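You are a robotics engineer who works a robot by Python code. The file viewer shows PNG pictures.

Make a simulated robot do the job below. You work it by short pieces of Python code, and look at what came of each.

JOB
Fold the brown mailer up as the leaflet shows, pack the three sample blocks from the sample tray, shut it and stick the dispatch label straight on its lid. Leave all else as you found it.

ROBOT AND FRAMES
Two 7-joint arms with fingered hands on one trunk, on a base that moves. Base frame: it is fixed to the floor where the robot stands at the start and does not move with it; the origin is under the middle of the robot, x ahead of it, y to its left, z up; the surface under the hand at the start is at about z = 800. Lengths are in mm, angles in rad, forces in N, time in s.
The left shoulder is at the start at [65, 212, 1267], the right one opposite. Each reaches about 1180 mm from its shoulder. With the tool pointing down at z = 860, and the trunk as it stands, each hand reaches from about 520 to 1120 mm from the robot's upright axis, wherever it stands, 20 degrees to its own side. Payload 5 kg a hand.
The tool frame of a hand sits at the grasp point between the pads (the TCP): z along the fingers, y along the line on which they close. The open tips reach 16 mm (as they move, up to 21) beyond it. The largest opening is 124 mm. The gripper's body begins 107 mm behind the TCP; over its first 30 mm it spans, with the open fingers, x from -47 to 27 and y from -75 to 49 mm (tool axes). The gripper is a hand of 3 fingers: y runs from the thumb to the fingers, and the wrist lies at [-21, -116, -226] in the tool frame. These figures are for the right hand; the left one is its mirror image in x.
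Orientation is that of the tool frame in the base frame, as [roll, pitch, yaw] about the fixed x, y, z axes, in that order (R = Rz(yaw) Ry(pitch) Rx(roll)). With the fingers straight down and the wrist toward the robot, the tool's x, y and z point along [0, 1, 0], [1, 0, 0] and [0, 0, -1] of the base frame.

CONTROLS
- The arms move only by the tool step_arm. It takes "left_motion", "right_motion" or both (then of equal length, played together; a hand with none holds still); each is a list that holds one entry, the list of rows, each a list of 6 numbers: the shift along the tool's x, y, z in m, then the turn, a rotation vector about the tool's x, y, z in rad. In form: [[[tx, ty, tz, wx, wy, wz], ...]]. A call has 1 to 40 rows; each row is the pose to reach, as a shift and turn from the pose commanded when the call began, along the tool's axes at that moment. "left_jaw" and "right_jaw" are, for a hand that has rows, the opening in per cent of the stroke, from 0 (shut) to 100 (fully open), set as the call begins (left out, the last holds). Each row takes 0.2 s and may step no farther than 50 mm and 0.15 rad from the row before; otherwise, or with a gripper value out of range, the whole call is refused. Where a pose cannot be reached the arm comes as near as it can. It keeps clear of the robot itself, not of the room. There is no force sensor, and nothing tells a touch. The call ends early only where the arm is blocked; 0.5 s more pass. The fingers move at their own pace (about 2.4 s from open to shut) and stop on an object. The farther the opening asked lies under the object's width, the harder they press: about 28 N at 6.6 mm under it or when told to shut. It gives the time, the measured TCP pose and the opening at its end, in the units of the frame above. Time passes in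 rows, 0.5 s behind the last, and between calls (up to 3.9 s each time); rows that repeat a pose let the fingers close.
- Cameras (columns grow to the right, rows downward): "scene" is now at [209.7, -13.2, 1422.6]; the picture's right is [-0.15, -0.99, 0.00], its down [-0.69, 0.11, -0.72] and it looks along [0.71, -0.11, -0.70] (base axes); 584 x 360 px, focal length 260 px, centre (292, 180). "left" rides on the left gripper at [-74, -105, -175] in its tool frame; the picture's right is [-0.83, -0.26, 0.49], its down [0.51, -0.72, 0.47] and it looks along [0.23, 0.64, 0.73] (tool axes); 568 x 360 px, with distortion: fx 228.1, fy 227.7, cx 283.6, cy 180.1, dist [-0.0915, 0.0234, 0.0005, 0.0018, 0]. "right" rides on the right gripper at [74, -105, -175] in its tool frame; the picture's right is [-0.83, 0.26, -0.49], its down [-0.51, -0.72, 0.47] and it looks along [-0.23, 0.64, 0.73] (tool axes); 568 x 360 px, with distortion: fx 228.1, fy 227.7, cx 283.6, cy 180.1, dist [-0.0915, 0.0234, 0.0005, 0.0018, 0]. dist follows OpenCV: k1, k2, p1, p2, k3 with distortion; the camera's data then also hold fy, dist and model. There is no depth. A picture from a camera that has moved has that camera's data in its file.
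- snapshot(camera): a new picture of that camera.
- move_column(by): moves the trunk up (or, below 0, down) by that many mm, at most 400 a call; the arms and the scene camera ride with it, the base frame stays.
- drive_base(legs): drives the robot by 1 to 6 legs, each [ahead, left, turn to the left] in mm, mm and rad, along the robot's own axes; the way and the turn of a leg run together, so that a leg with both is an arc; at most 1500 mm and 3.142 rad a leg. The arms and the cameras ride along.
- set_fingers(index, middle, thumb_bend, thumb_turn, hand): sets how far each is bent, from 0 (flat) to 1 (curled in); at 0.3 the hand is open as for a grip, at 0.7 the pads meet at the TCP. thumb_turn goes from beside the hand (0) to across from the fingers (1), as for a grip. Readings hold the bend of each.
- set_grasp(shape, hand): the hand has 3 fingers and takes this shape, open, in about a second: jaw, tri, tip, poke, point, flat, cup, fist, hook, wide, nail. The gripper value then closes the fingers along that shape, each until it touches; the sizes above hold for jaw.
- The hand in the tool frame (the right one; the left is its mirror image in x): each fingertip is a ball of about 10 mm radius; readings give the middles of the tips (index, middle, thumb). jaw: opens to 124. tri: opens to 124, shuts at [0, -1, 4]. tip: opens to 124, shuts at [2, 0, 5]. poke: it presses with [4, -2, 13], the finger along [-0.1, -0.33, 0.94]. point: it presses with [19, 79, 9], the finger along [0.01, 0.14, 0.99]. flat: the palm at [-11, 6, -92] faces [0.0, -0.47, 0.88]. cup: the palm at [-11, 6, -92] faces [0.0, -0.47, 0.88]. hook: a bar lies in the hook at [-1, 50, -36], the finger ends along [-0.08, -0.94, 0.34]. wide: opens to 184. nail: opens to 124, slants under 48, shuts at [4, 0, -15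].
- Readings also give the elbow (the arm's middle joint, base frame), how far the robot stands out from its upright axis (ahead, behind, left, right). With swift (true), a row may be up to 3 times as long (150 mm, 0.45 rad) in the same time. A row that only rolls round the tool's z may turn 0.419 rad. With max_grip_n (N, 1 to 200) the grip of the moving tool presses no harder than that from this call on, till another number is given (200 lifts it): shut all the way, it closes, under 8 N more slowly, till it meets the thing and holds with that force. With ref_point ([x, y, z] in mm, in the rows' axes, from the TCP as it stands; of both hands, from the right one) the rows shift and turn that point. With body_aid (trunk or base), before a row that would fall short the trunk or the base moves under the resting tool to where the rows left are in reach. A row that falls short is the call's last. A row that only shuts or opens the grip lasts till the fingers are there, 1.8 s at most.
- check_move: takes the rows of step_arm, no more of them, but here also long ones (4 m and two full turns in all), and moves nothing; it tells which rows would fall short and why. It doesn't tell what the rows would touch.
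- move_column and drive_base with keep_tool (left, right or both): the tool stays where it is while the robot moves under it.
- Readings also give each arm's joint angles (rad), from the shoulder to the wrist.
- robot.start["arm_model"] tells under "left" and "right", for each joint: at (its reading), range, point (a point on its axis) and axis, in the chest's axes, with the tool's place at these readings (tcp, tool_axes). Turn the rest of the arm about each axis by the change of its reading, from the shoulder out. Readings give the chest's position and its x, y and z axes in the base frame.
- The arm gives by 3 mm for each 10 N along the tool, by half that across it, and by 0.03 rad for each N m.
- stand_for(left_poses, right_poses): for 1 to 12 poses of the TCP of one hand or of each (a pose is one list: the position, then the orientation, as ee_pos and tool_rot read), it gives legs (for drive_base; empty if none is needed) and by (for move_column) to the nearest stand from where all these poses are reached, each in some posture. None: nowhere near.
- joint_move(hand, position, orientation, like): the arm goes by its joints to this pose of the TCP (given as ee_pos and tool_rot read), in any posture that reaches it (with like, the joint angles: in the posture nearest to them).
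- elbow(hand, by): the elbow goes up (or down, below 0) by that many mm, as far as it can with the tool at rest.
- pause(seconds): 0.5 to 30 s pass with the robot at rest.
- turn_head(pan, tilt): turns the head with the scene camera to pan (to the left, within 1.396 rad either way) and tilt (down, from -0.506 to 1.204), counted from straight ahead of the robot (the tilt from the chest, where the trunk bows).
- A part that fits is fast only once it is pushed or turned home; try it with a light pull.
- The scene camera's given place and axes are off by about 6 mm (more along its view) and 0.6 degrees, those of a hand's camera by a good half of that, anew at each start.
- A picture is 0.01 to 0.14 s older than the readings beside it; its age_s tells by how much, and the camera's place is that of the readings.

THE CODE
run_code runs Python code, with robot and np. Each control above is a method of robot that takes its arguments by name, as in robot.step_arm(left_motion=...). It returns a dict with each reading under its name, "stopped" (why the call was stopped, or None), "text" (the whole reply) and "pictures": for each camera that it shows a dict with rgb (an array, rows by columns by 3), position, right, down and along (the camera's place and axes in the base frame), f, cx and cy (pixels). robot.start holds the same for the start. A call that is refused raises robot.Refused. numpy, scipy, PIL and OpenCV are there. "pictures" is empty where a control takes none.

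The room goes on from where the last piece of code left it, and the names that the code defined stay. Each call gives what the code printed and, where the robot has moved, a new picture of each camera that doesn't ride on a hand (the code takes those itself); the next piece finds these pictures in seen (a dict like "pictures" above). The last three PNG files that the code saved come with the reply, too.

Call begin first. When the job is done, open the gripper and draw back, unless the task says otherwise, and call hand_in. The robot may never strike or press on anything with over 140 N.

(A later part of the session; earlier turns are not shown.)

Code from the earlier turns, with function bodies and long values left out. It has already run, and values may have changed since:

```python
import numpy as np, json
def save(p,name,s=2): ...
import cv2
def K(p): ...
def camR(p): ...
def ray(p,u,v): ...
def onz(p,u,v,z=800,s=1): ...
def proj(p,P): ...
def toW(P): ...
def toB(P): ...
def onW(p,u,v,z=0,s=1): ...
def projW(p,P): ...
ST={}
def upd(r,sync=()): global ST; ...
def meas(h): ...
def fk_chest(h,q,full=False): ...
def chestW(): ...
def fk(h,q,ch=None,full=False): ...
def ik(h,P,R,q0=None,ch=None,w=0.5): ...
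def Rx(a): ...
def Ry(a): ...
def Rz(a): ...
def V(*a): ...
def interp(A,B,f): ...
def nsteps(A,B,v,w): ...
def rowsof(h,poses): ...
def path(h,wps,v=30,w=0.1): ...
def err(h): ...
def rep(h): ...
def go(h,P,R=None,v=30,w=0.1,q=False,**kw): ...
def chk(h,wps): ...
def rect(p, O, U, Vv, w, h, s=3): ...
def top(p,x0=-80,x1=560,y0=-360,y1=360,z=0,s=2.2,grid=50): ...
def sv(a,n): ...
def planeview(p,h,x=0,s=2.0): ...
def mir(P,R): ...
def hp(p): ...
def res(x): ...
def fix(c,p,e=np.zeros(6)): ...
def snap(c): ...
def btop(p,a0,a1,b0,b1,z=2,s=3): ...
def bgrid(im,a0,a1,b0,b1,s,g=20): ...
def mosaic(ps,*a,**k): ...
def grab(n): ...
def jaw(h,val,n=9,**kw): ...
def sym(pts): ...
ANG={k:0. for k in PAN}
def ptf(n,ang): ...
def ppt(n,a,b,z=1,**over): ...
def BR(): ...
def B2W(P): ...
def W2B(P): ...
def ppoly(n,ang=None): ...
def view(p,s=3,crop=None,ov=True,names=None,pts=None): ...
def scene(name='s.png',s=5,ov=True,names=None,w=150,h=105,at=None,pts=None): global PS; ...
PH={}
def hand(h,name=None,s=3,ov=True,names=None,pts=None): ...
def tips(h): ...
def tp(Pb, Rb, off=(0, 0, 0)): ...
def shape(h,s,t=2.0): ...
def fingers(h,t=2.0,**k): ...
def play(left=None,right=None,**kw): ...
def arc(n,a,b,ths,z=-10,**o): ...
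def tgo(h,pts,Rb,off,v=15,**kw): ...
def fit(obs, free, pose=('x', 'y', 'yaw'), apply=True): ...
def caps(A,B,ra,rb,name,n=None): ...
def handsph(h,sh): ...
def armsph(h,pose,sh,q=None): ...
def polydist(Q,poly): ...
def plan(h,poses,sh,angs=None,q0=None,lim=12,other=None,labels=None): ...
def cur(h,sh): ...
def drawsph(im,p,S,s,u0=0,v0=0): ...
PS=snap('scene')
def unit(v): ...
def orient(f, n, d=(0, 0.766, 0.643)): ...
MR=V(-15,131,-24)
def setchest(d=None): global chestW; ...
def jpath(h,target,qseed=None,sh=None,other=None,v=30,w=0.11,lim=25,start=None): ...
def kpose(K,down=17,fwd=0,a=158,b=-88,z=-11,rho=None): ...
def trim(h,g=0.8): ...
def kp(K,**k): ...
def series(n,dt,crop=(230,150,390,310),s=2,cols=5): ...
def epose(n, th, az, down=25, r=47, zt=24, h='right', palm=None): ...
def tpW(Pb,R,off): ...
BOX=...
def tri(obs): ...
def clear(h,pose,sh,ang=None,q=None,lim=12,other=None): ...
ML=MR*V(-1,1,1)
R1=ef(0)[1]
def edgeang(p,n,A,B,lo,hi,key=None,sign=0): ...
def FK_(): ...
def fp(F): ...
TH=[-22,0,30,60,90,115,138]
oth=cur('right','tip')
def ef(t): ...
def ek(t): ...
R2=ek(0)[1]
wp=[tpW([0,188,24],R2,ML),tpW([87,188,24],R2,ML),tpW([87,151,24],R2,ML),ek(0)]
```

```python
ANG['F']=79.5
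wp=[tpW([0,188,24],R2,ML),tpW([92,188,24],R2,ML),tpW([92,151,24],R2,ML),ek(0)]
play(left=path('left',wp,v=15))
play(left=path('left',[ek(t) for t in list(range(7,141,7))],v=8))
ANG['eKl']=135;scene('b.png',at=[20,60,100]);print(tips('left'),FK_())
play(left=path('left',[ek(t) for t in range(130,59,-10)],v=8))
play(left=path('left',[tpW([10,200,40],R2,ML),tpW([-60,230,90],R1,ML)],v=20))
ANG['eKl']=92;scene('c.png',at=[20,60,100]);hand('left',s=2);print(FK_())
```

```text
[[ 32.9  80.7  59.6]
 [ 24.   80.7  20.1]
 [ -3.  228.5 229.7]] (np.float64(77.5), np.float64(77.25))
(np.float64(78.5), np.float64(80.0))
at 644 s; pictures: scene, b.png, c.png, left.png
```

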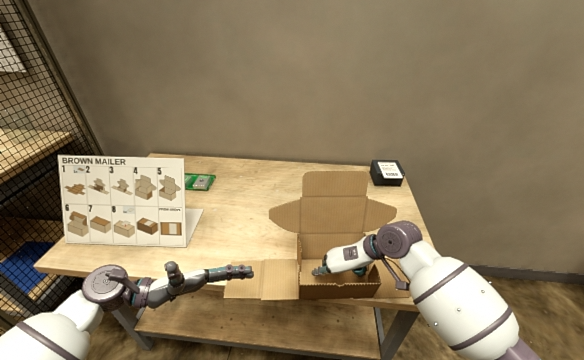

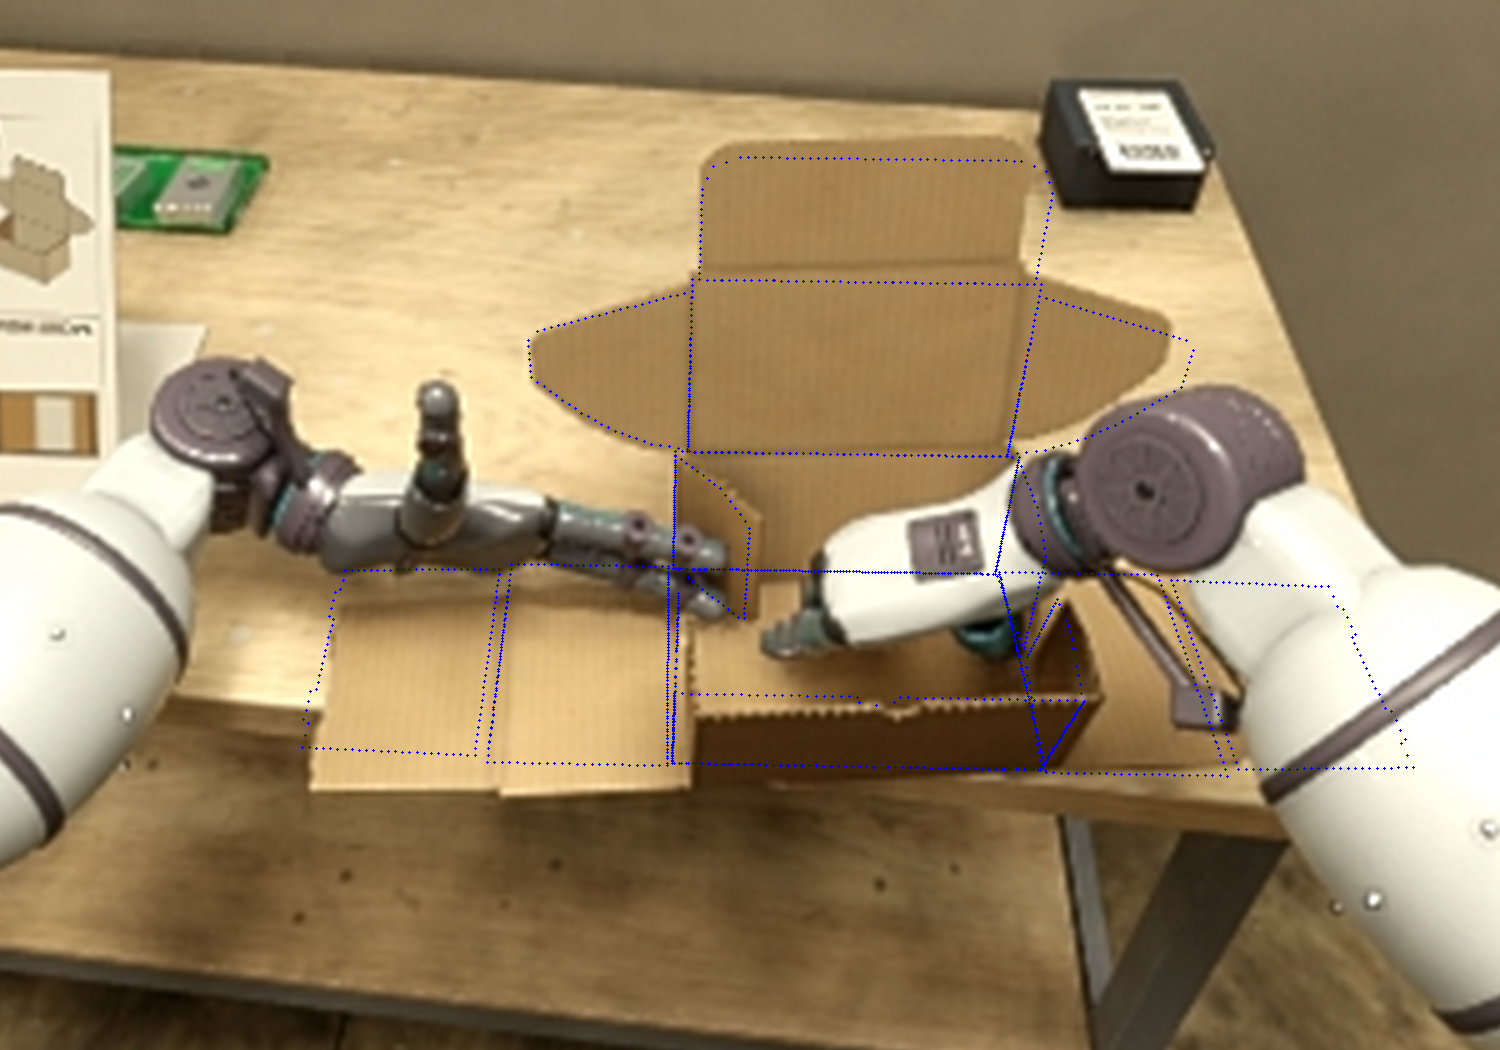

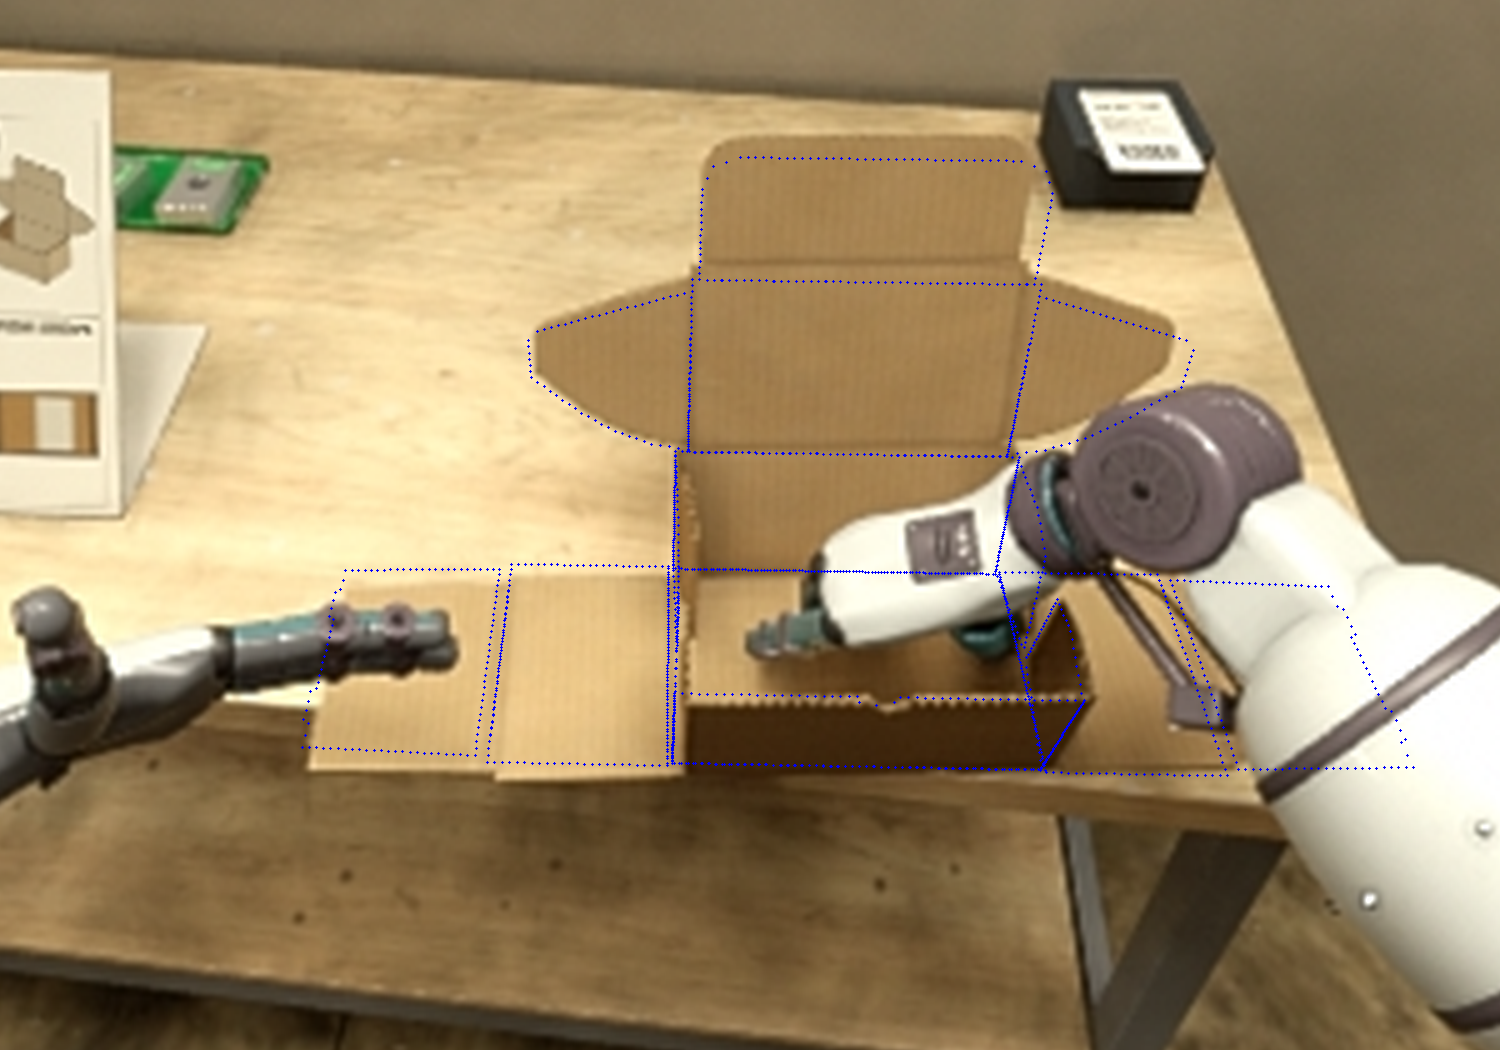

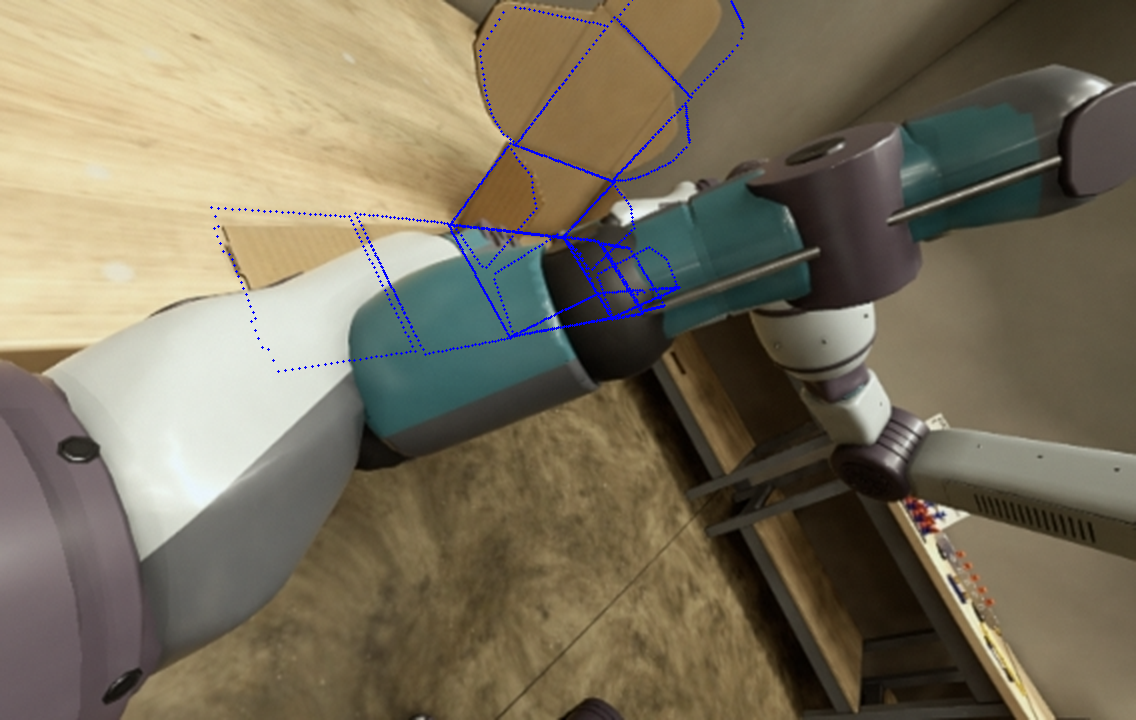

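```python
fit([(PS,None,[('Il',-61,319,309,769),('Sl',-68,211,495,780),('base',-66.5,107,683,775),('F',-169,-105,1092,697),('F',-169,105,688,703),('L',300,97.5,692,266),('L',300,-97.5,1028,262),('K',170,105,680,448),('Wl',227,191,536,366),('Wr',227,-191,1168,364)]),
     (PH['left'],2,[('Il',61,319,224,227)])],['F','K','L'])
R2=Rz(BOX['yaw'])@orient(Rz(6)@V(0,-np.cos(.3),-np.sin(.3)),V(-1,0,0))
def kn(K): return tpW(ppt('K',66.5+42,78,-11,K=K),R2,ML)
wp=[tpW([20,175,40],R2,ML),tpW([100,150,42],R2,ML),tpW([100,78,42],R2,ML)]
plan('left',wp+[kn(79),kn(90)],'flatL',[{}]*4+[{'K':90}])
play(left=path('left',wp,v=20))
for K in (80,84,87,90):
    play(left=path('left',[kn(K)],v=3));a=FK_();print(K,a)
    if a[1]>=87.5: break
scene('a.png',at=[20,60,100])
```

```text
res px [-0.3  0.7  0.4  0.3 -0.5  0.2  1.1 -0.1  0.2 -0.1  0.2 -0.5  0.7 -0.3 -0.5 -0.6 -0.3  0.8  0.4 -0.  -0.5 -0.3]
BOX {'c': array([  53.7, -136.4,    0. ]), 'yaw': np.float64(7.1)} {'F': np.float64(81.0), 'K': np.float64(76.4), 'L': np.float64(3.7)}
0 e0 [ 0.4  0.6 -0.3  1.6  1.9 -1.4  0.1] el [-457.  416.  153.] 
1 e0 [ 0.6  0.6 -0.3  1.4  1.9 -1.4  0.1] el [-377.  381.  155.] 
2 e0 [ 0.6  0.5 -0.4  1.4  1.8 -1.3  0.2] el [-362.  347.  143.] K/idx2:-3 eKl/idx2:-3 K/mid2:9 Wl/idx2:9 eKl/mid2:9 L/idx2:10
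3 e0 [ 0.6  0.5 -0.4  1.5  1.8 -1.3  0.2] el [-375.  351.  140.] eKl/idx2:-11 K/idx3:-8 K/mid2:-4 eKl/mid2:-4
4 e0 [ 0.6  0.5 -0.4  1.5  1.8 -1.3  0.2] el [-381.  355.  139.] K/idx2:-4 eKl/idx2:-4 K/mid2:0 eKl/mid2:0 Wl/idx1:11
Traceback (most recent call last):
  File "code53", line 11, in FK_
    p=snap('scene');return edgeang(p,'F',(-169,-95),(-169,-20),70,105,sign=1),edgeang(p,'T',(380,-60),(380,60),70,105,key='K',sign=-1)
                           ~~~~~~~^^^^^^^^^^^^^^^^^^^^^^^^^^^^^^^^^^^^^^^^^^^
  File "code53", line 7, in edgeang
    uv=projW(p,B2W(P));I.append(map_coordinates(g,[uv[:,1],uv[:,0]],order=1).mean())
  File "code6", line 14, in projW
    def projW(p,P): return proj(p,toB(P))
                           ~~~~^^^^^^^^^^
  File "code2", line 19, in proj
    return cv2.projectPoints(q,np.zeros(3),np.zeros(3),K(p),d)[0][:,0]
                                                       ~^^^
TypeError: 'int' object is not callable
at 651 s; pictures: scene
```

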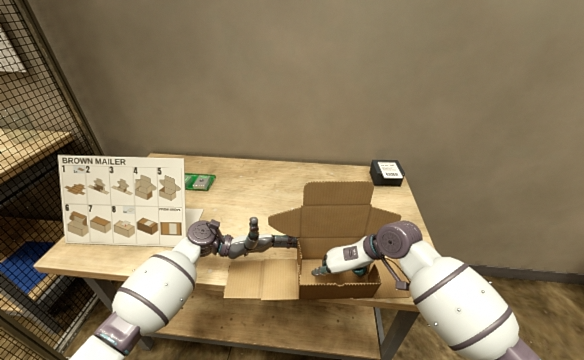

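```python
def Kmat(p): return np.array([[p['f'],0,p['cx']],[0,p.get('fy',p['f']),p['cy']],[0,0,1.]])
def ray(p,u,v):
    d=np.array(p.get('dist',np.zeros(5)),float)
    x=cv2.undistortPointsIter(np.array([[[u,v]]],float),Kmat(p),d,None,None,(3,50,1e-9))[0,0]
    w=camR(p)@np.array([x[0],x[1],1]); return w/np.linalg.norm(w)
def proj(p,P):
    P=np.atleast_2d(np.array(P,float)); q=(P-p['position'])@camR(p)
    return cv2.projectPoints(q,np.zeros(3),np.zeros(3),Kmat(p),np.array(p.get('dist',np.zeros(5)),float))[0][:,0]
print(FK_(),tips('left'))
ANG['K']=FK_()[1]
scene('a.png',at=[20,60,100])
```

```text
(np.float64(79.75), np.float64(86.5)) [[ 79.6  82.2  76.1]
 [ 84.3  78.6  42. ]
 [  8.5 220.2 240.7]]
at 653 s; pictures: a.png
```

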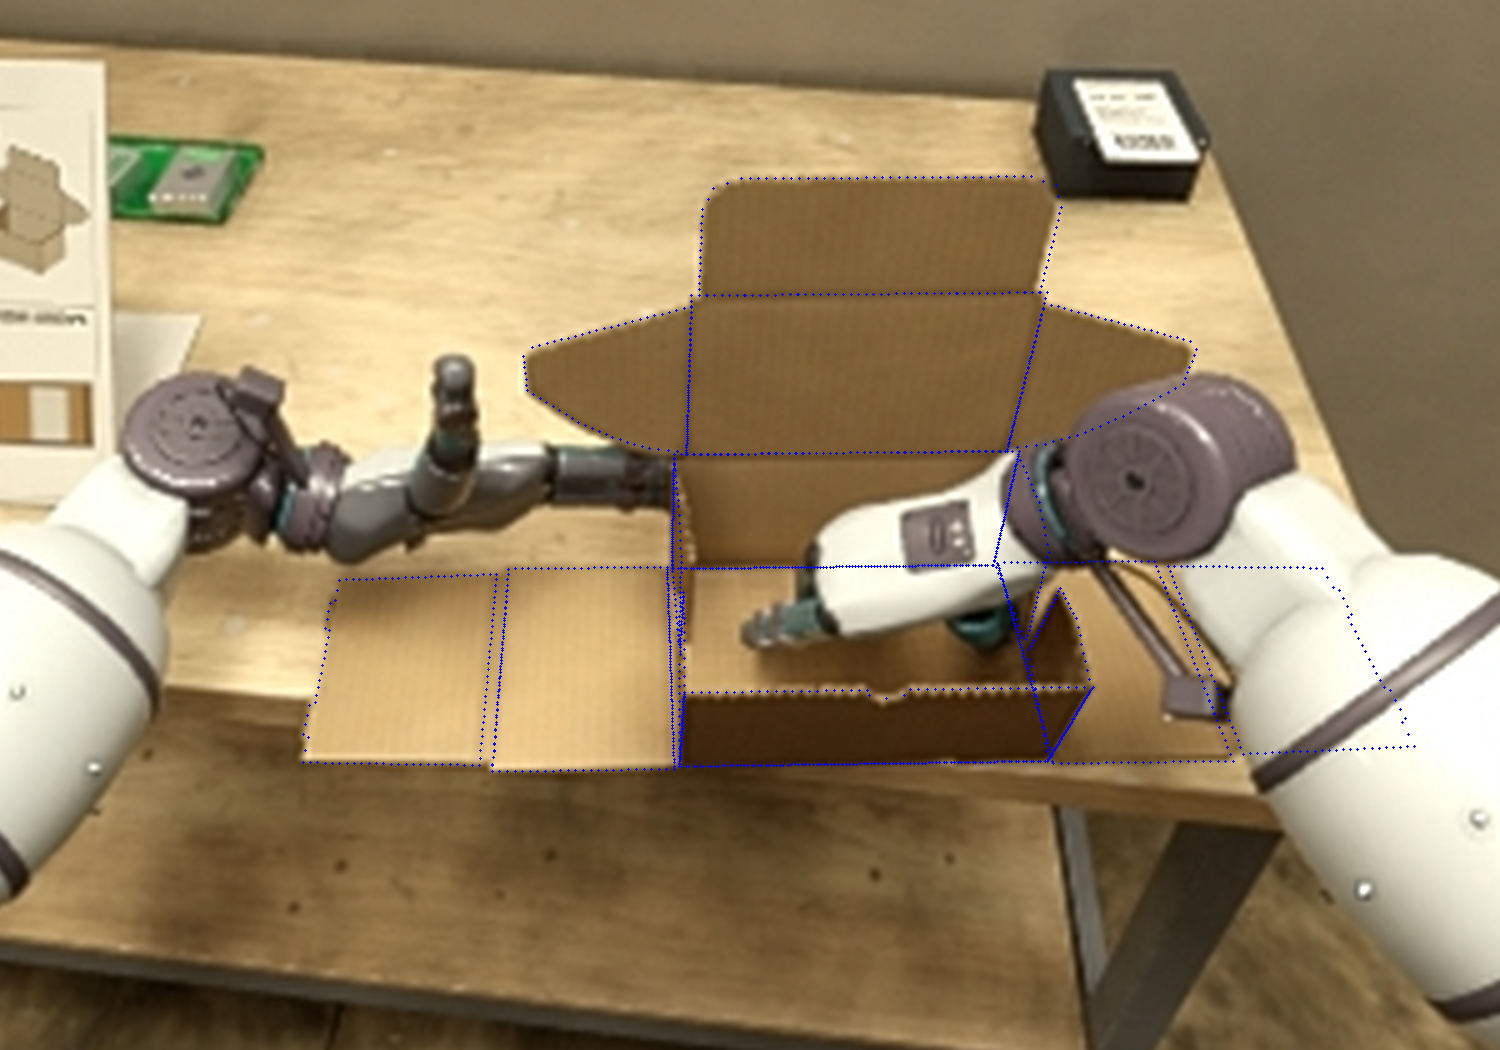

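```python
play(left=path('left',[kn(83)],v=2));print(FK_())
play(left=path('left',[tpW([100,80,42],R2,ML)],v=4));print(FK_())
R1=Rz(BOX['yaw'])@orient(Rz(18)@V(0,-np.cos(.3),-np.sin(.3)),V(-1,0,0))
play(left=path('left',[tpW([100,150,42],R2,ML),tpW([20,175,40],R2,ML),tpW([-110,160,48],R1,ML),tpW([-110,85,48],R1,ML),fp(76)],v=20));print(FK_())
for f_ in (88,94,96):
    play(left=path('left',[fp(f_)],v=3));print('push',f_,FK_())
play(left=path('left',[fp(65)],v=4));a=FK_();print(a);ANG.update(F=a[0],K=a[1])
play(left=path('left',[tpW([-140,170,90],R1,ML)],v=20))
scene('a.png',at=[20,60,100])
# stage 1 plan: flat left hand, fingers along +a, palm up then inward
def s1(S,RI,rho,af=-10,r=60,az=-10,up=0):
    ang={**ANG,'Sl':S,'Rl':RI/2,'Il':RI/2}
    R,t=ptf('Il',ang)
    f=Rz(az)@V(np.cos(np.radians(up)),0,np.sin(np.radians(up)))
    return tp(R@V(af,218.5+r,-11)+t,orient(f,Rx(rho)@V(0,0,1)),ML),ang
SS=[(-2,0,0,-45,60,0,8),(12,0,10,-45,60,0,5),(25,10,30,-15,55,0,0),(50,25,70,-15,55,0,0),(75,28,100,-15,55,0,-5),(90,45,130,-15,55,0,-5)]
L_=[s1(*x) for x in SS]
plan('left',[x[0] for x in L_],'flatL',[x[1] for x in L_],labels=SS,other=cur('right','tip'),q0=np.array([0.1,0.3,0,1.9,1.0,-0.5,1.5]))
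```

```text
(np.float64(79.75), np.float64(88.0))
(np.float64(79.75), np.float64(88.25))
(np.float64(79.75), np.float64(88.25))
push 88 (np.float64(86.0), np.float64(88.25))
push 94 (np.float64(99.5), np.float64(87.5))
push 96 (np.float64(88.75), np.float64(87.5))
(np.float64(88.5), np.float64(87.5))
(-2, 0, 0, -45, 60, 0, 8) e0 [-0.2  0.3 -0.4  1.8  0.8  0.8  2.4] el [-717.  256.  101.] Il/idx3:-2 Il/mid3:1 table/mid3:10
(12, 0, 10, -45, 60, 0, 5) e0 [-0.2  0.2 -0.3  2.   0.8  0.6  2.2] el [-743.  234.  107.] Il/idx3:0 Il/mid3:1
(25, 10, 30, -15, 55, 0, 0) e0 [-0.2  0.  -0.2  2.1  0.6  0.2  1.9] el [-746.  140.   98.] Il/idx3:0 Il/mid3:1
(50, 25, 70, -15, 55, 0, 0) e0 [-0.2 -0.2 -0.2  2.2  0.2 -0.1  1.5] el [-743.   54.  105.] Il/idx3:0 Il/mid3:1
(75, 28, 100, -15, 55, 0, -5) e0 [-0.2 -0.3 -0.3  2.2 -0.2 -0.3  1.2] el [-731.  -24.  123.] Il/idx3:-1 Il/mid3:1
(90, 45, 130, -15, 55, 0, -5) e0 [-0.2 -0.4 -0.4  2.1 -0.6 -0.4  1. ] el [-723.  -47.  129.] Il/idx3:1 Il/mid3:1
at 670 s; pictures: scene, a.png
```

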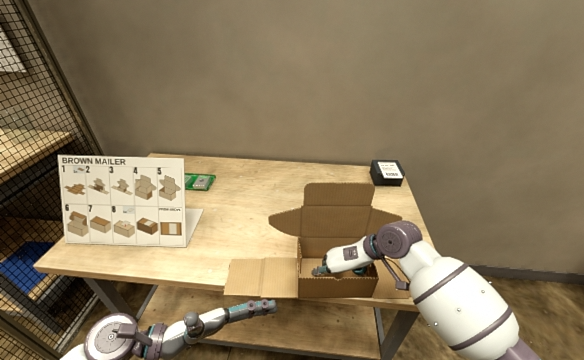

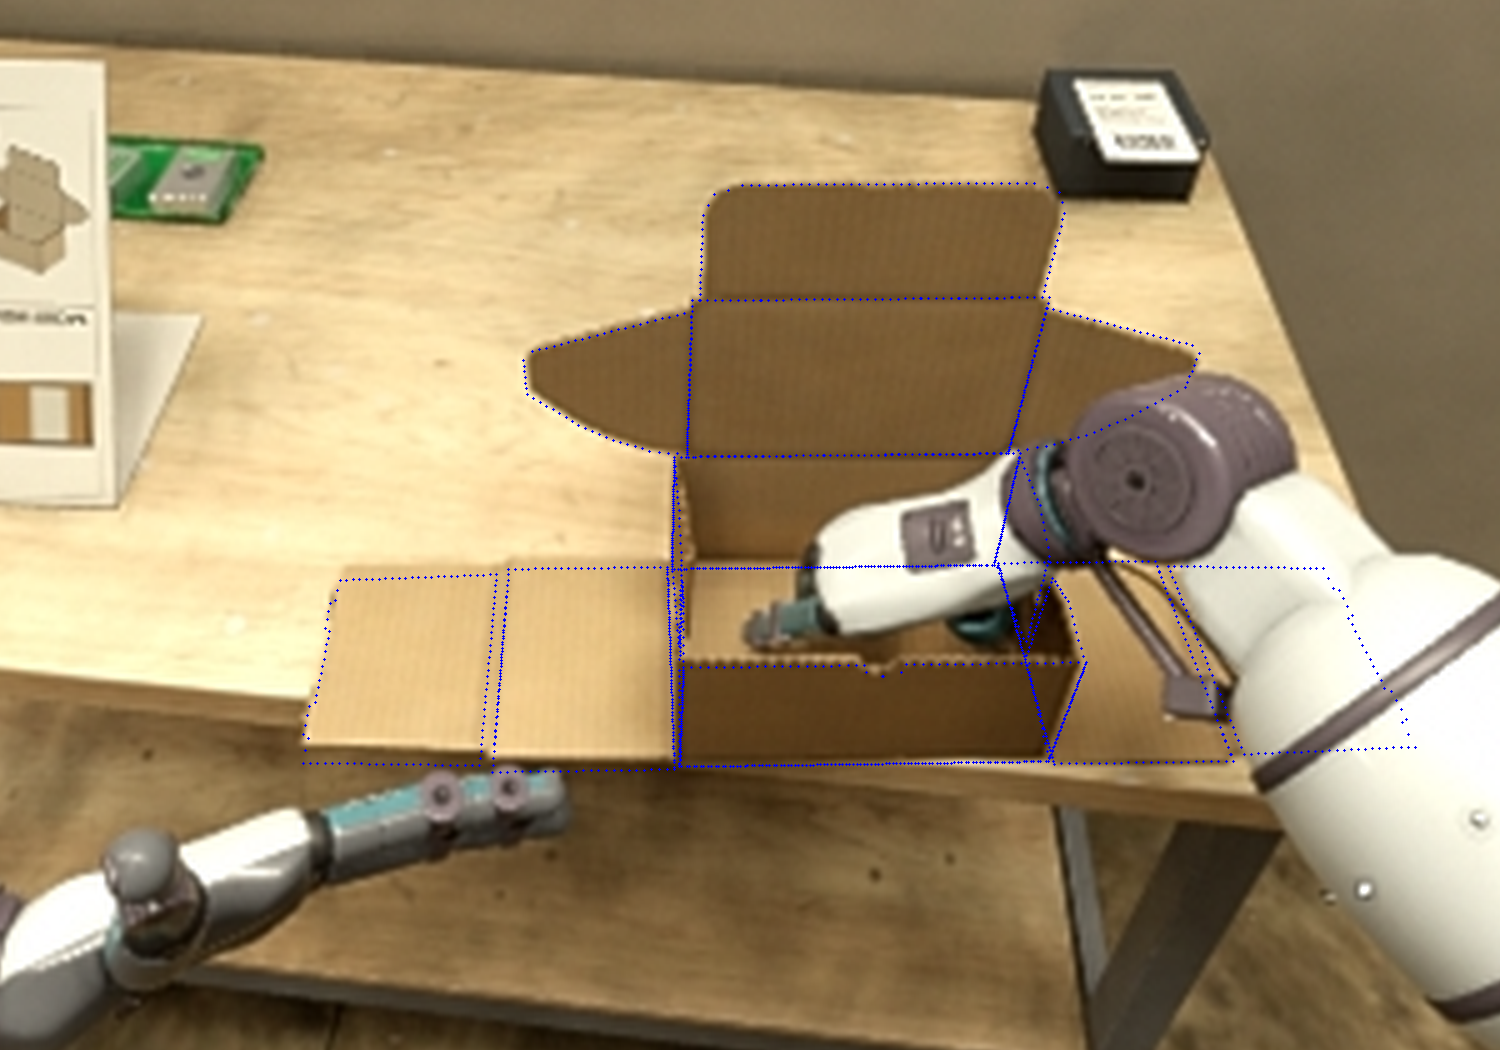

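```python
fit([(PS,None,[('Il',-61,319,302,743),('Il',61,319,346,567),('Sl',68,211,510,562),('F',-169,-105,1080,655),('F',-169,105,676,655),('L',300,97.5,695,299),('L',300,-97.5,1048,299),('K',170,105,677,454),('Wl',227,191,528,392),('base',-66.5,-107,1047,760)])],['F','K','L'])
def s1(S,RI,rho,af=-10,r=60,az=-10,up=0,g=1):
    n='l' if g>0 else 'r'
    ang={**ANG,'S'+n:S,'R'+n:RI/2,'I'+n:RI/2}
    R,t=ptf('I'+n,ang)
    f=Rz(az*g)@V(np.cos(np.radians(up)),0,np.sin(np.radians(up)))
    return tp(R@V(af,g*(218.5+r),-11)+t,orient(f,Rx(rho*g)@V(0,0,1)),MR*V(-g,1,1)),ang
SS=[(-2,0,0,-48,55,-25,8),(12,0,5,-48,55,-25,5),(25,10,20,-20,55,-30,0),(50,25,45,-20,55,-35,-5),(75,28,70,-20,55,-40,-5),(90,45,90,-20,55,-45,-8)]
L_=[s1(*x) for x in SS]
for q0 in ([0.1,0.5,-0.5,1.9,1.0,0.5,1.5],[0.1,0.7,-0.2,1.9,1.8,-1.1,1.5]):
    plan('left',[x[0] for x in L_],'flatL',[x[1] for x in L_],labels=SS,other=cur('right','tip'),q0=np.array(q0))
print(ST['left_joint angles'])
```

```text
res px [ 0.1  0.5 -0.6 -0.   0.1 -0.7 -0.   0.3  0.5 -0.3 -0.4 -0.2  0.7  0.2 -0.4  0.3  0.  -0.5 -0.1 -0.1]
BOX {'c': array([  56.7, -135.2,    0. ]), 'yaw': np.float64(5.8)} {'F': np.float64(89.9), 'K': np.float64(89.9), 'L': np.float64(0.9)}
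(-2, 0, 0, -48, 55, -25, 8) e0 [ 0.1  0.8 -0.7  1.8  0.9  1.   2.7] el [-596.  471.  191.] Il/idx3:-2 Il/mid3:1 table/mid3:4 table/idx3:7
(12, 0, 5, -48, 55, -25, 5) e0 [ 0.   0.9 -0.7  1.9  1.   0.9  2.5] el [-607.  492.  214.] Il/mid3:1 Il/idx3:3
(25, 10, 20, -20, 55, -30, 0) e0 [ 0.   1.  -0.6  2.   1.1  0.6  2.3] el [-588.  518.  242.] Il/mid3:1 Il/idx3:9
(50, 25, 45, -20, 55, -35, -5) e0 [-0.   0.8 -0.4  2.2  1.   0.1  2.1] el [-615.  482.  205.] Il/mid3:1
(75, 28, 70, -20, 55, -40, -5) e0 [ 0.1  0.8 -0.5  2.3  0.8 -0.1  1.9] el [-571.  468.  185.] Il/mid3:1
(90, 45, 90, -20, 55, -45, -8) e0 [ 0.3  0.8 -0.7  2.2  0.7 -0.2  1.7] el [-510.  467.  185.] Il/mid3:1
(-2, 0, 0, -48, 55, -25, 8) e0 [-0.1 -0.2  0.3  1.8  2.3 -0.9  0.9] el [-708.   72.   88.] Il/idx3:-2 Il/mid3:1 table/mid3:4 table/idx3:7
(12, 0, 5, -48, 55, -25, 5) e0 [-0.2 -0.1  0.3  1.9  2.2 -0.8  1. ] el [-728.   82.   94.] Il/mid3:1 Il/idx3:3
(25, 10, 20, -20, 55, -30, 0) e0 [-0.2  0.   0.2  2.   1.9 -0.7  1.1] el [-716.  150.   86.] Il/mid3:1 Il/idx3:9
(50, 25, 45, -20, 55, -35, -5) e0 [-0.1  0.1  0.1  2.2  1.5 -0.7  1.2] el [-700.  188.   82.] Il/mid3:1
(75, 28, 70, -20, 55, -40, -5) e0 [-0.1  0.2 -0.   2.3  1.4 -0.7  1. ] el [-670.  211.   76.] Il/mid3:1
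(90, 45, 90, -20, 55, -45, -8) e0 [ 0.   0.2 -0.1  2.2  1.2 -0.8  0.8] el [-632.  236.   72.] Il/mid3:1
[-0.112, 0.766, -0.087, 2.18, 1.812, -0.953, 0.234]
at 670 s; pictures: none, as the robot has not moved
```

```python
PD=unit((0,0.38,0.92)); PT=V(19.5,77.5,-0.5)
def s1(S,RI,af=-10,r=60,az=-25,up=0,g=1,z=-11):
    n='l' if g>0 else 'r'
    ang={**ANG,'S'+n:S,'R'+n:RI/2,'I'+n:RI/2}
    R,t=ptf('I'+n,ang)
    f=Rz(az*g)@V(np.cos(np.radians(up)),0,np.sin(np.radians(up)))
    return tp(R@V(af,g*(218.5+r),z)+t,orient(f,V(0,0,-1),PD),PT*V(-g,1,1)),ang
SS=[(-2,0,-50,80,-25,0),(10,0,-50,78,-25,0),(25,10,-25,70,-28,-8),(50,25,-20,65,-32,-15),(75,28,-20,65,-38,-20),(90,45,-20,65,-42,-25)]
L_=[s1(*x) for x in SS]
q=plan('left',[x[0] for x in L_],'point',[x[1] for x in L_],labels=SS,other=cur('right','tip'),q0=np.array([0.1,0.7,-0.9,1.9,-1.0,-0.5,1.5]))
shape('left','point',3)
PTL=PT*V(-1,1,1)
R3=L_[0][0][1]
pp=jpath('left',tpW([-120,300,60],R3,PTL),None,'point',cur('right','tip'))
```

```text
(-2, 0, -50, 80, -25, 0) e0 [ 0.4  0.9 -1.2  1.5 -2.  -1.1  2.7] el [-491.  495.  217.] Il/idx2:-2 table/idx3:7
(10, 0, -50, 78, -25, 0) e0 [ 0.4  1.  -1.2  1.6 -1.9 -1.1  2.7] el [-495.  514.  238.] Il/idx2:0
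(25, 10, -25, 70, -28, -8) e0 [ 0.5  1.1 -1.1  1.9 -1.7 -0.8  2.5] el [-488.  548.  288.] Il/idx3:1
(50, 25, -20, 65, -32, -15) e0 [ 0.6  1.1 -1.1  2.1 -1.4 -0.6  2.2] el [-468.  560.  316.] Il/idx3:1
(75, 28, -20, 65, -38, -20) e0 [ 0.8  1.1 -1.2  2.2 -1.  -0.5  1.9] el [-423.  549.  316.] Il/idx3:1
(90, 45, -20, 65, -42, -25) e0 [ 0.9  1.  -1.4  2.2 -0.7 -0.5  1.7] el [-367.  525.  310.] Il/idx3:1
left point [0.28, 1.0, 1.0, 0.87] [[-19.4, 76.6, 0.1], [14.4, -8.4, -69.7], [-23.4, 37.5, -33.5]]
  6 / 19 [-119.  105.   -4.] Il/idx3:19
  8 / 19 [-100.  129.  -23.] Il/idx3:6 Il/mid2:22 table/idx3:23
  10 / 19 [-89. 151. -33.] Il/idx3:6 table/idx3:19 Il/mid2:21
  12 / 19 [-85. 168. -34.] Il/idx3:13
jpath 19 rows [-0.1  0.8 -0.1  2.2  1.8 -1.   0.2] -> [-0.2  0.7 -0.4  1.8  0.7  0.7 -0.2]
at 676 s; pictures: scene
```

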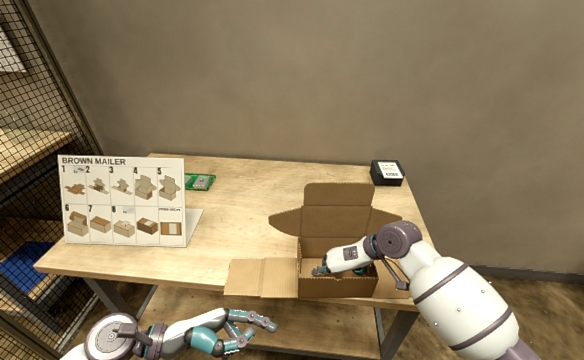

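```python
wp=[tpW([-150,260,70],R3,PTL),tpW([-110,298,-16],R3,PTL)]
chk('left',wp+[x[0] for x in L_])
pp=path('left',wp)
for ps in pp[::3]: print(clear('left',ps,'point',lim=30),end='|')
play(left=pp);trim('left');rep('left');print(tips('left'),toW(ST['left_elbow']))
go('left',*tpW([-50,298,-14],R3,PTL),v=10);print(tips('left'))
scene('a.png',at=[20,100,100])
```

```text
every row is in reach
left fingertips at the last pose, as now bent (base frame): [[948.0, 289.0, 966.0], [1024.0, 376.0, 960.0], [966.0, 338.0, 963.0]]
||||||||left P [-106.9  177.1  -87.9] err [-2.9 -1.  -0.1] [0.1 0.2 0.1] w 119.1 q [-0.155, 0.024, 0.271, 1.611, 2.454, -0.88, -2.351]
[[-112.4  297.1  -17.3]
 [-186.3  368.8  -68.7]
 [-155.9  312.9  -40.4]] [-713.3  160.1   88.7]
left P [-42.7 184.8 -87.6] err [ 1.7  0.6 -1.8] [ 0.1  0.2 -0.1] w 119.1 q [-0.042, 0.054, 0.255, 1.534, 2.436, -0.841, -2.328]
[[ -47.8  298.3  -17. ]
 [-121.5  370.1  -68.5]
 [ -91.2  314.2  -40.1]]
at 686 s; pictures: scene, a.png
```

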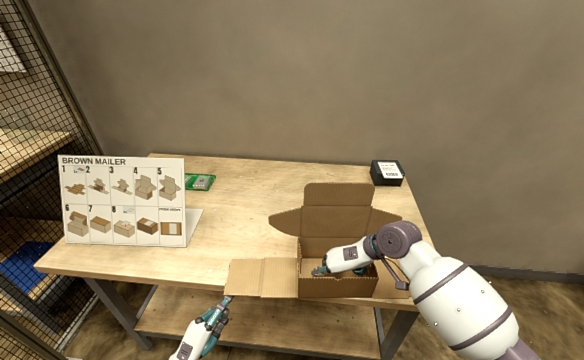

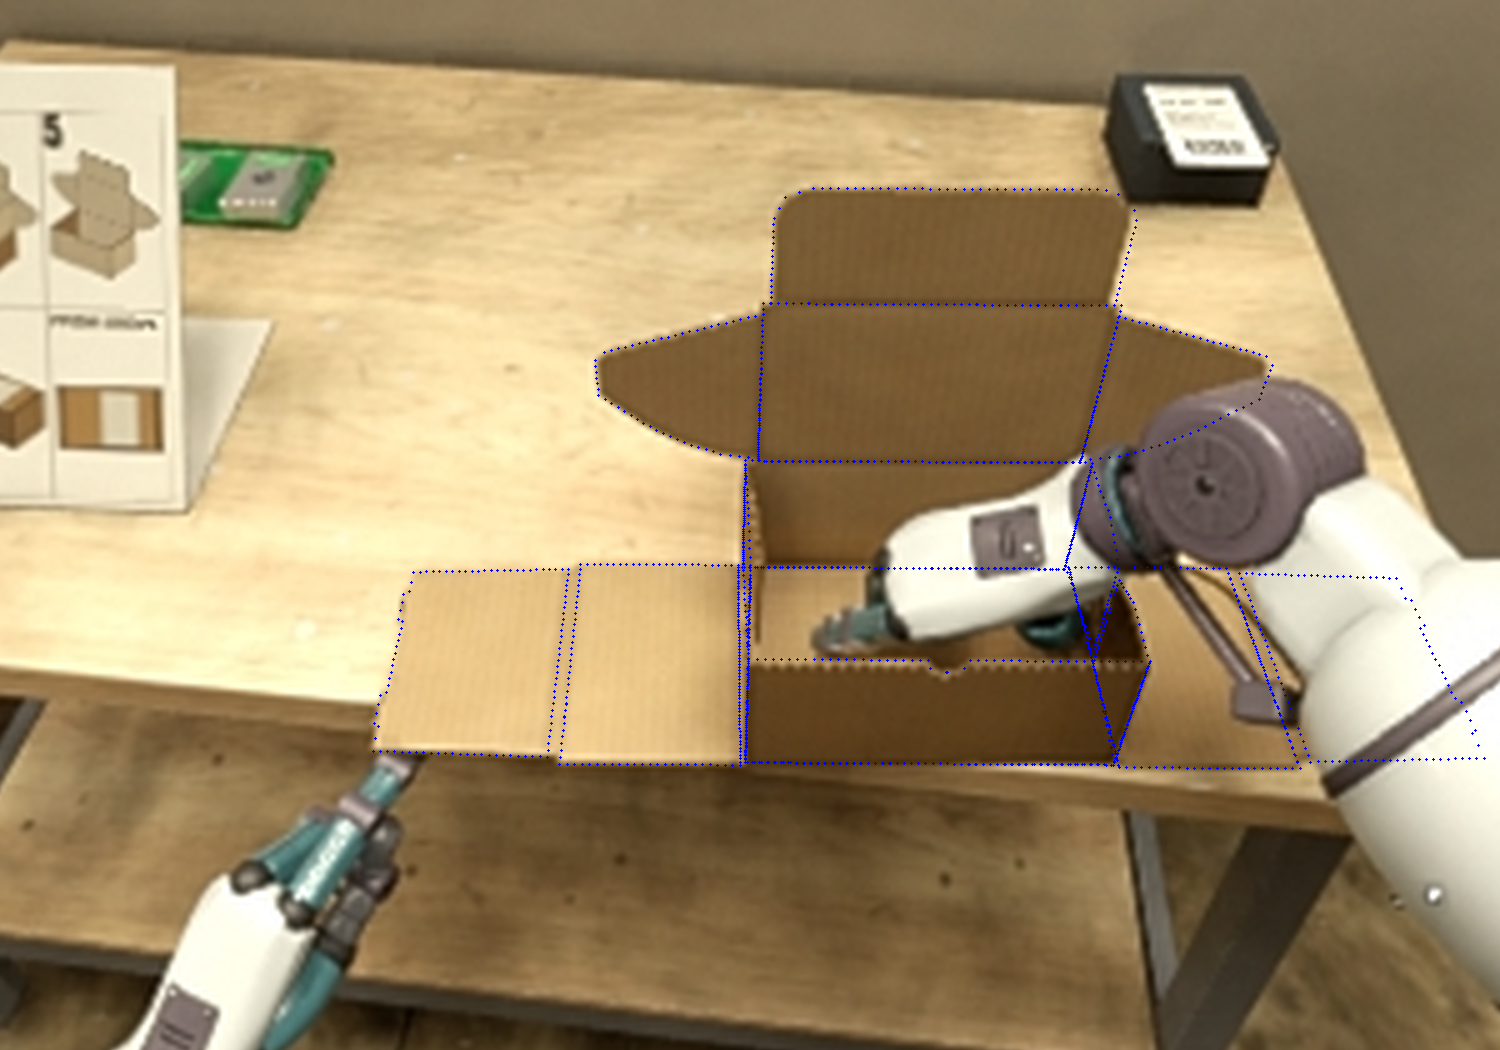

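```python
upd(robot.elbow(hand='left',by=90));rep('left');print(toW(ST['left_elbow']))
def s1i(S,g=1):
    I=lambda ys:np.interp(S,[-2,10,25,50,75,90],ys)
    return s1(S,I([0,0,10,25,28,30]),I([-49,-47,-38,-35,-35,-35]),I([80,78,74,72,70,70]),I([-25,-25,-28,-32,-38,-42]),I([0,0,-8,-15,-20,-25]),g=g)
play(left=path('left',[s1i(S)[0] for S in range(0,51,3)],v=12))
ANG.update(s1i(48)[1]);scene('a.png',at=[20,100,100])
play(left=path('left',[s1i(S)[0] for S in range(51,73,3)],v=12))
ANG.update(s1i(72)[1]);scene('b.png',at=[20,100,100]);hand('left',s=2);rep('left')
```

```text
left P [-44.  185.6 -88.5] err [ 0.3  1.4 -2.7] [ 0.   0.3 -0. ] w 0.2 q [-0.072, 0.237, 0.049, 1.539, 2.808, -0.735, -2.576]
[-673.6  253.3   85.6]
left P [-23.5  46.9 118.2] err [ 2.4  2.5 -1.4] [0.1 0.5 0.4] w 119.0 q [0.197, 0.876, -0.553, 2.208, 2.538, 0.283, -1.873]
at 698 s; pictures: scene, a.png, b.png, left.png
```

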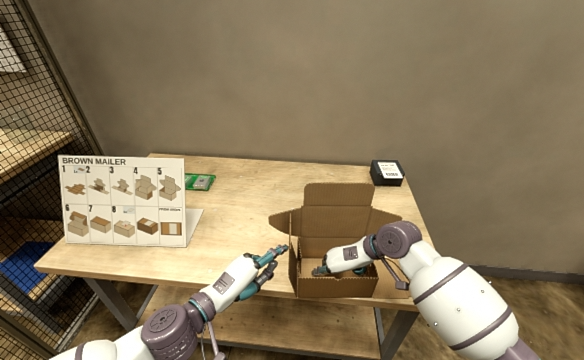

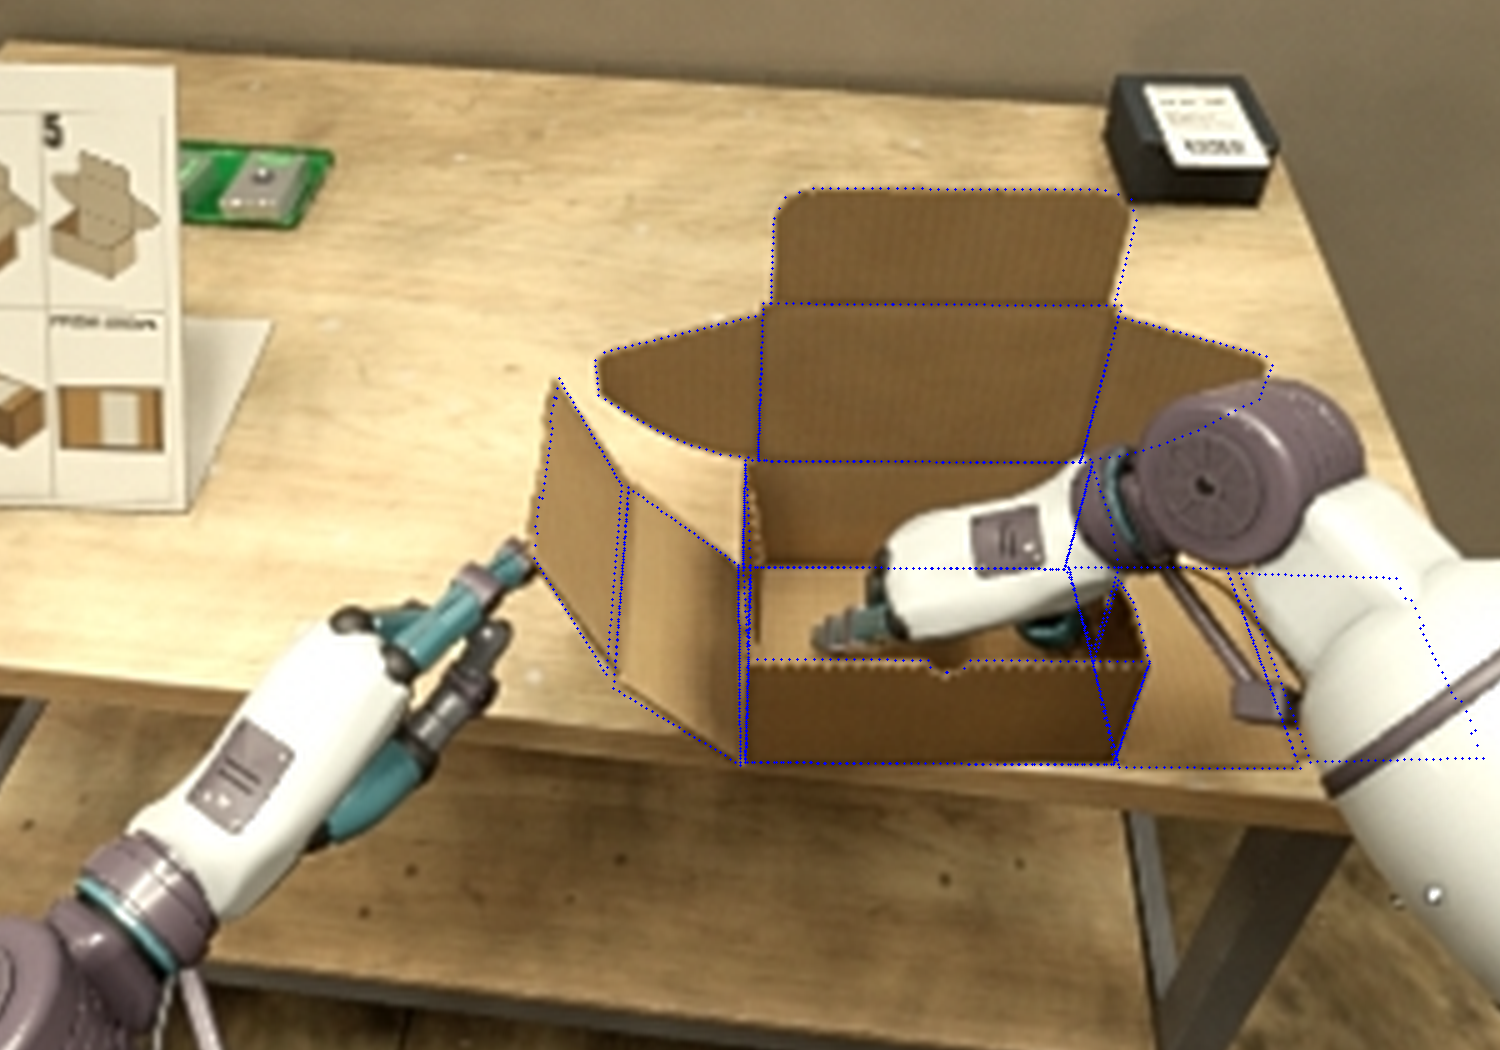

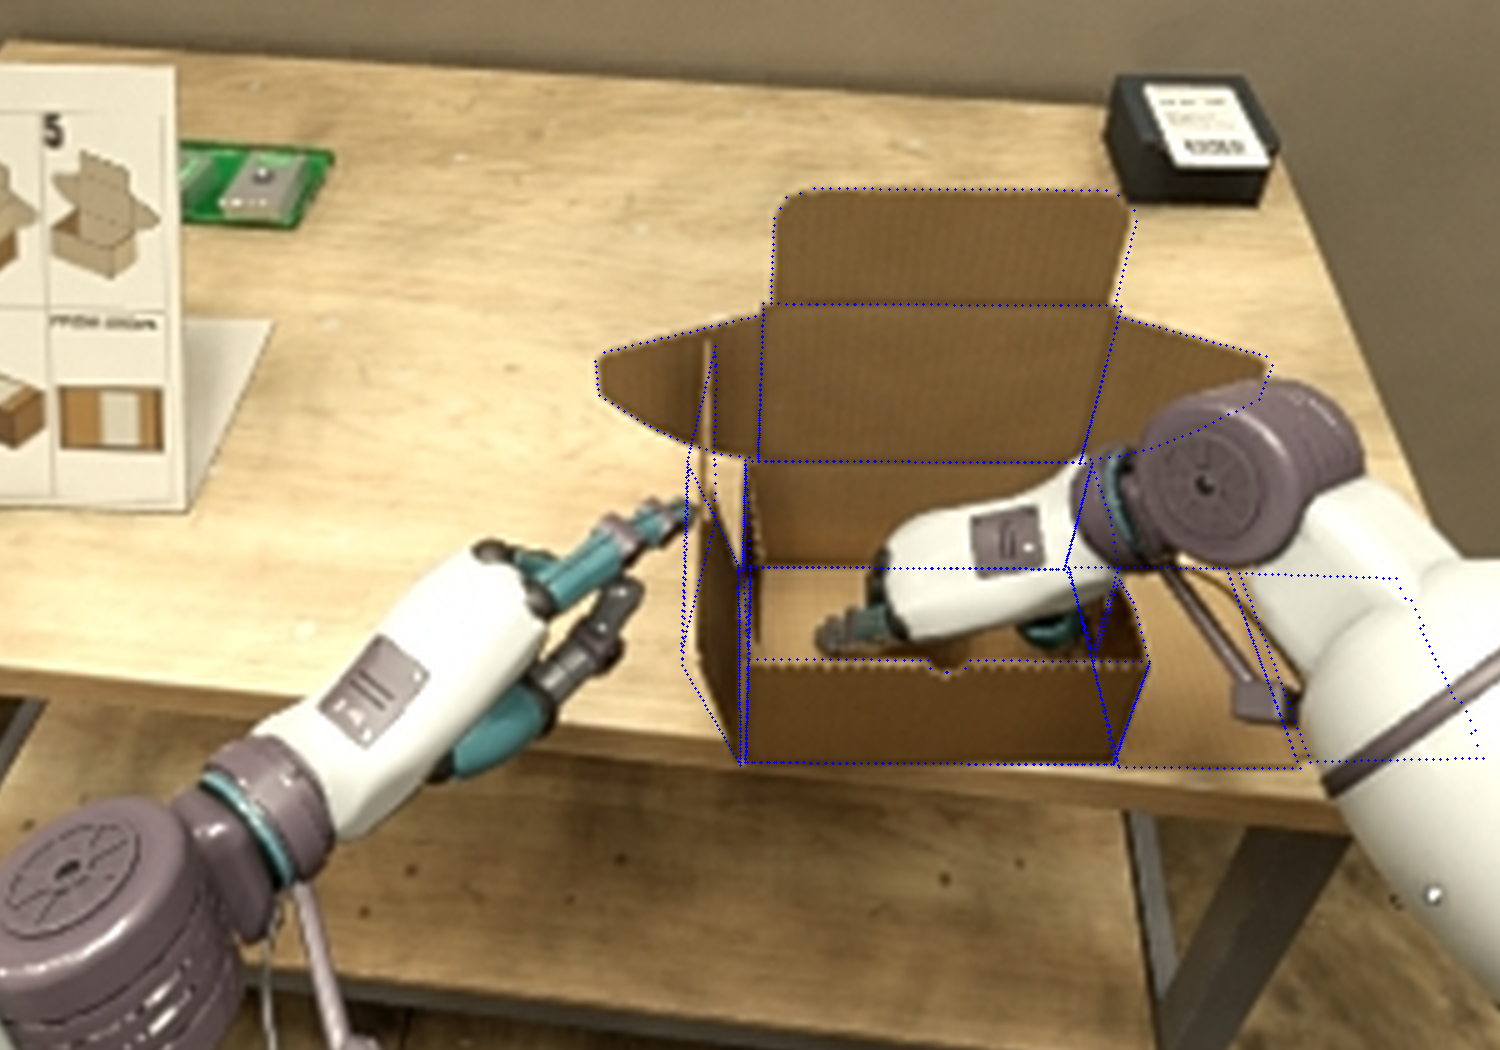

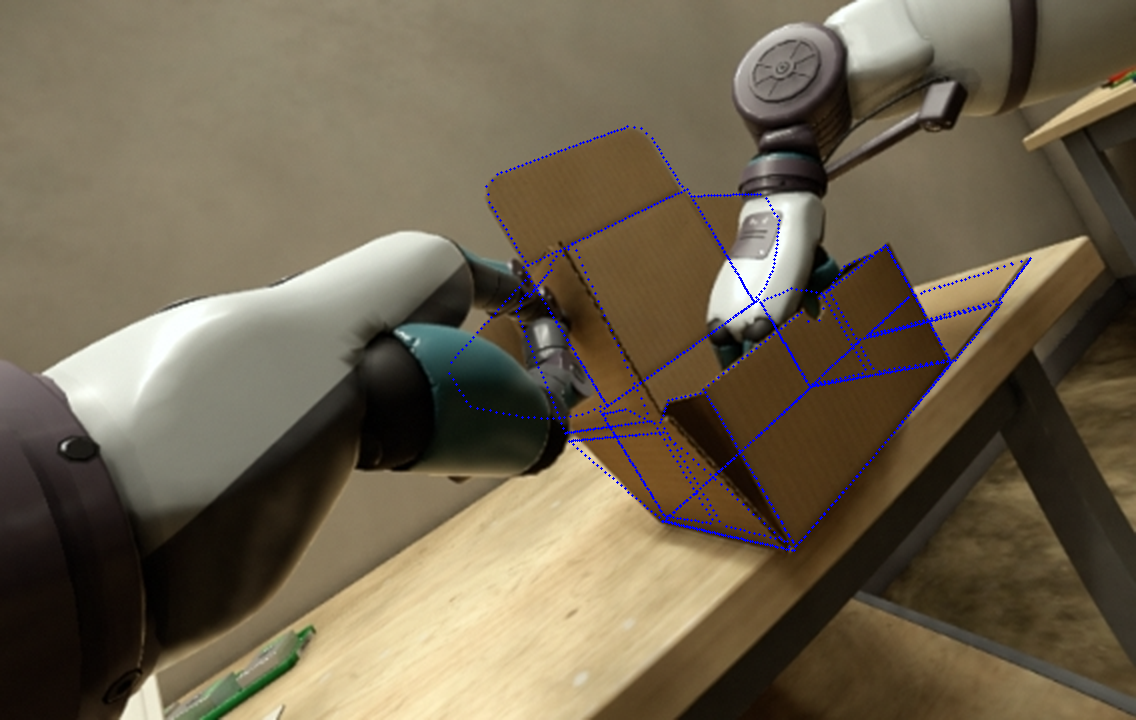

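```python
fw=[s1i(S)[0] for S in range(75,91,3)]+[s1(90,ri,-35,70,-42,-25)[0] for ri in (35,40,45,50,55)]
play(left=path('left',fw,v=10))
ANG.update(s1(90,55)[1]);scene('a.png',at=[20,100,100]);hand('left','b.png',s=2)
play(left=path('left',fw[::-1]+[s1i(S)[0] for S in range(72,29,-4)],v=12))
ANG.update(s1(55,10)[1]);scene('c.png',at=[20,100,100]);print(FK_())
```

```text
(np.float64(87.25), np.float64(90.0))
at 711 s; pictures: scene, a.png, b.png, c.png
```

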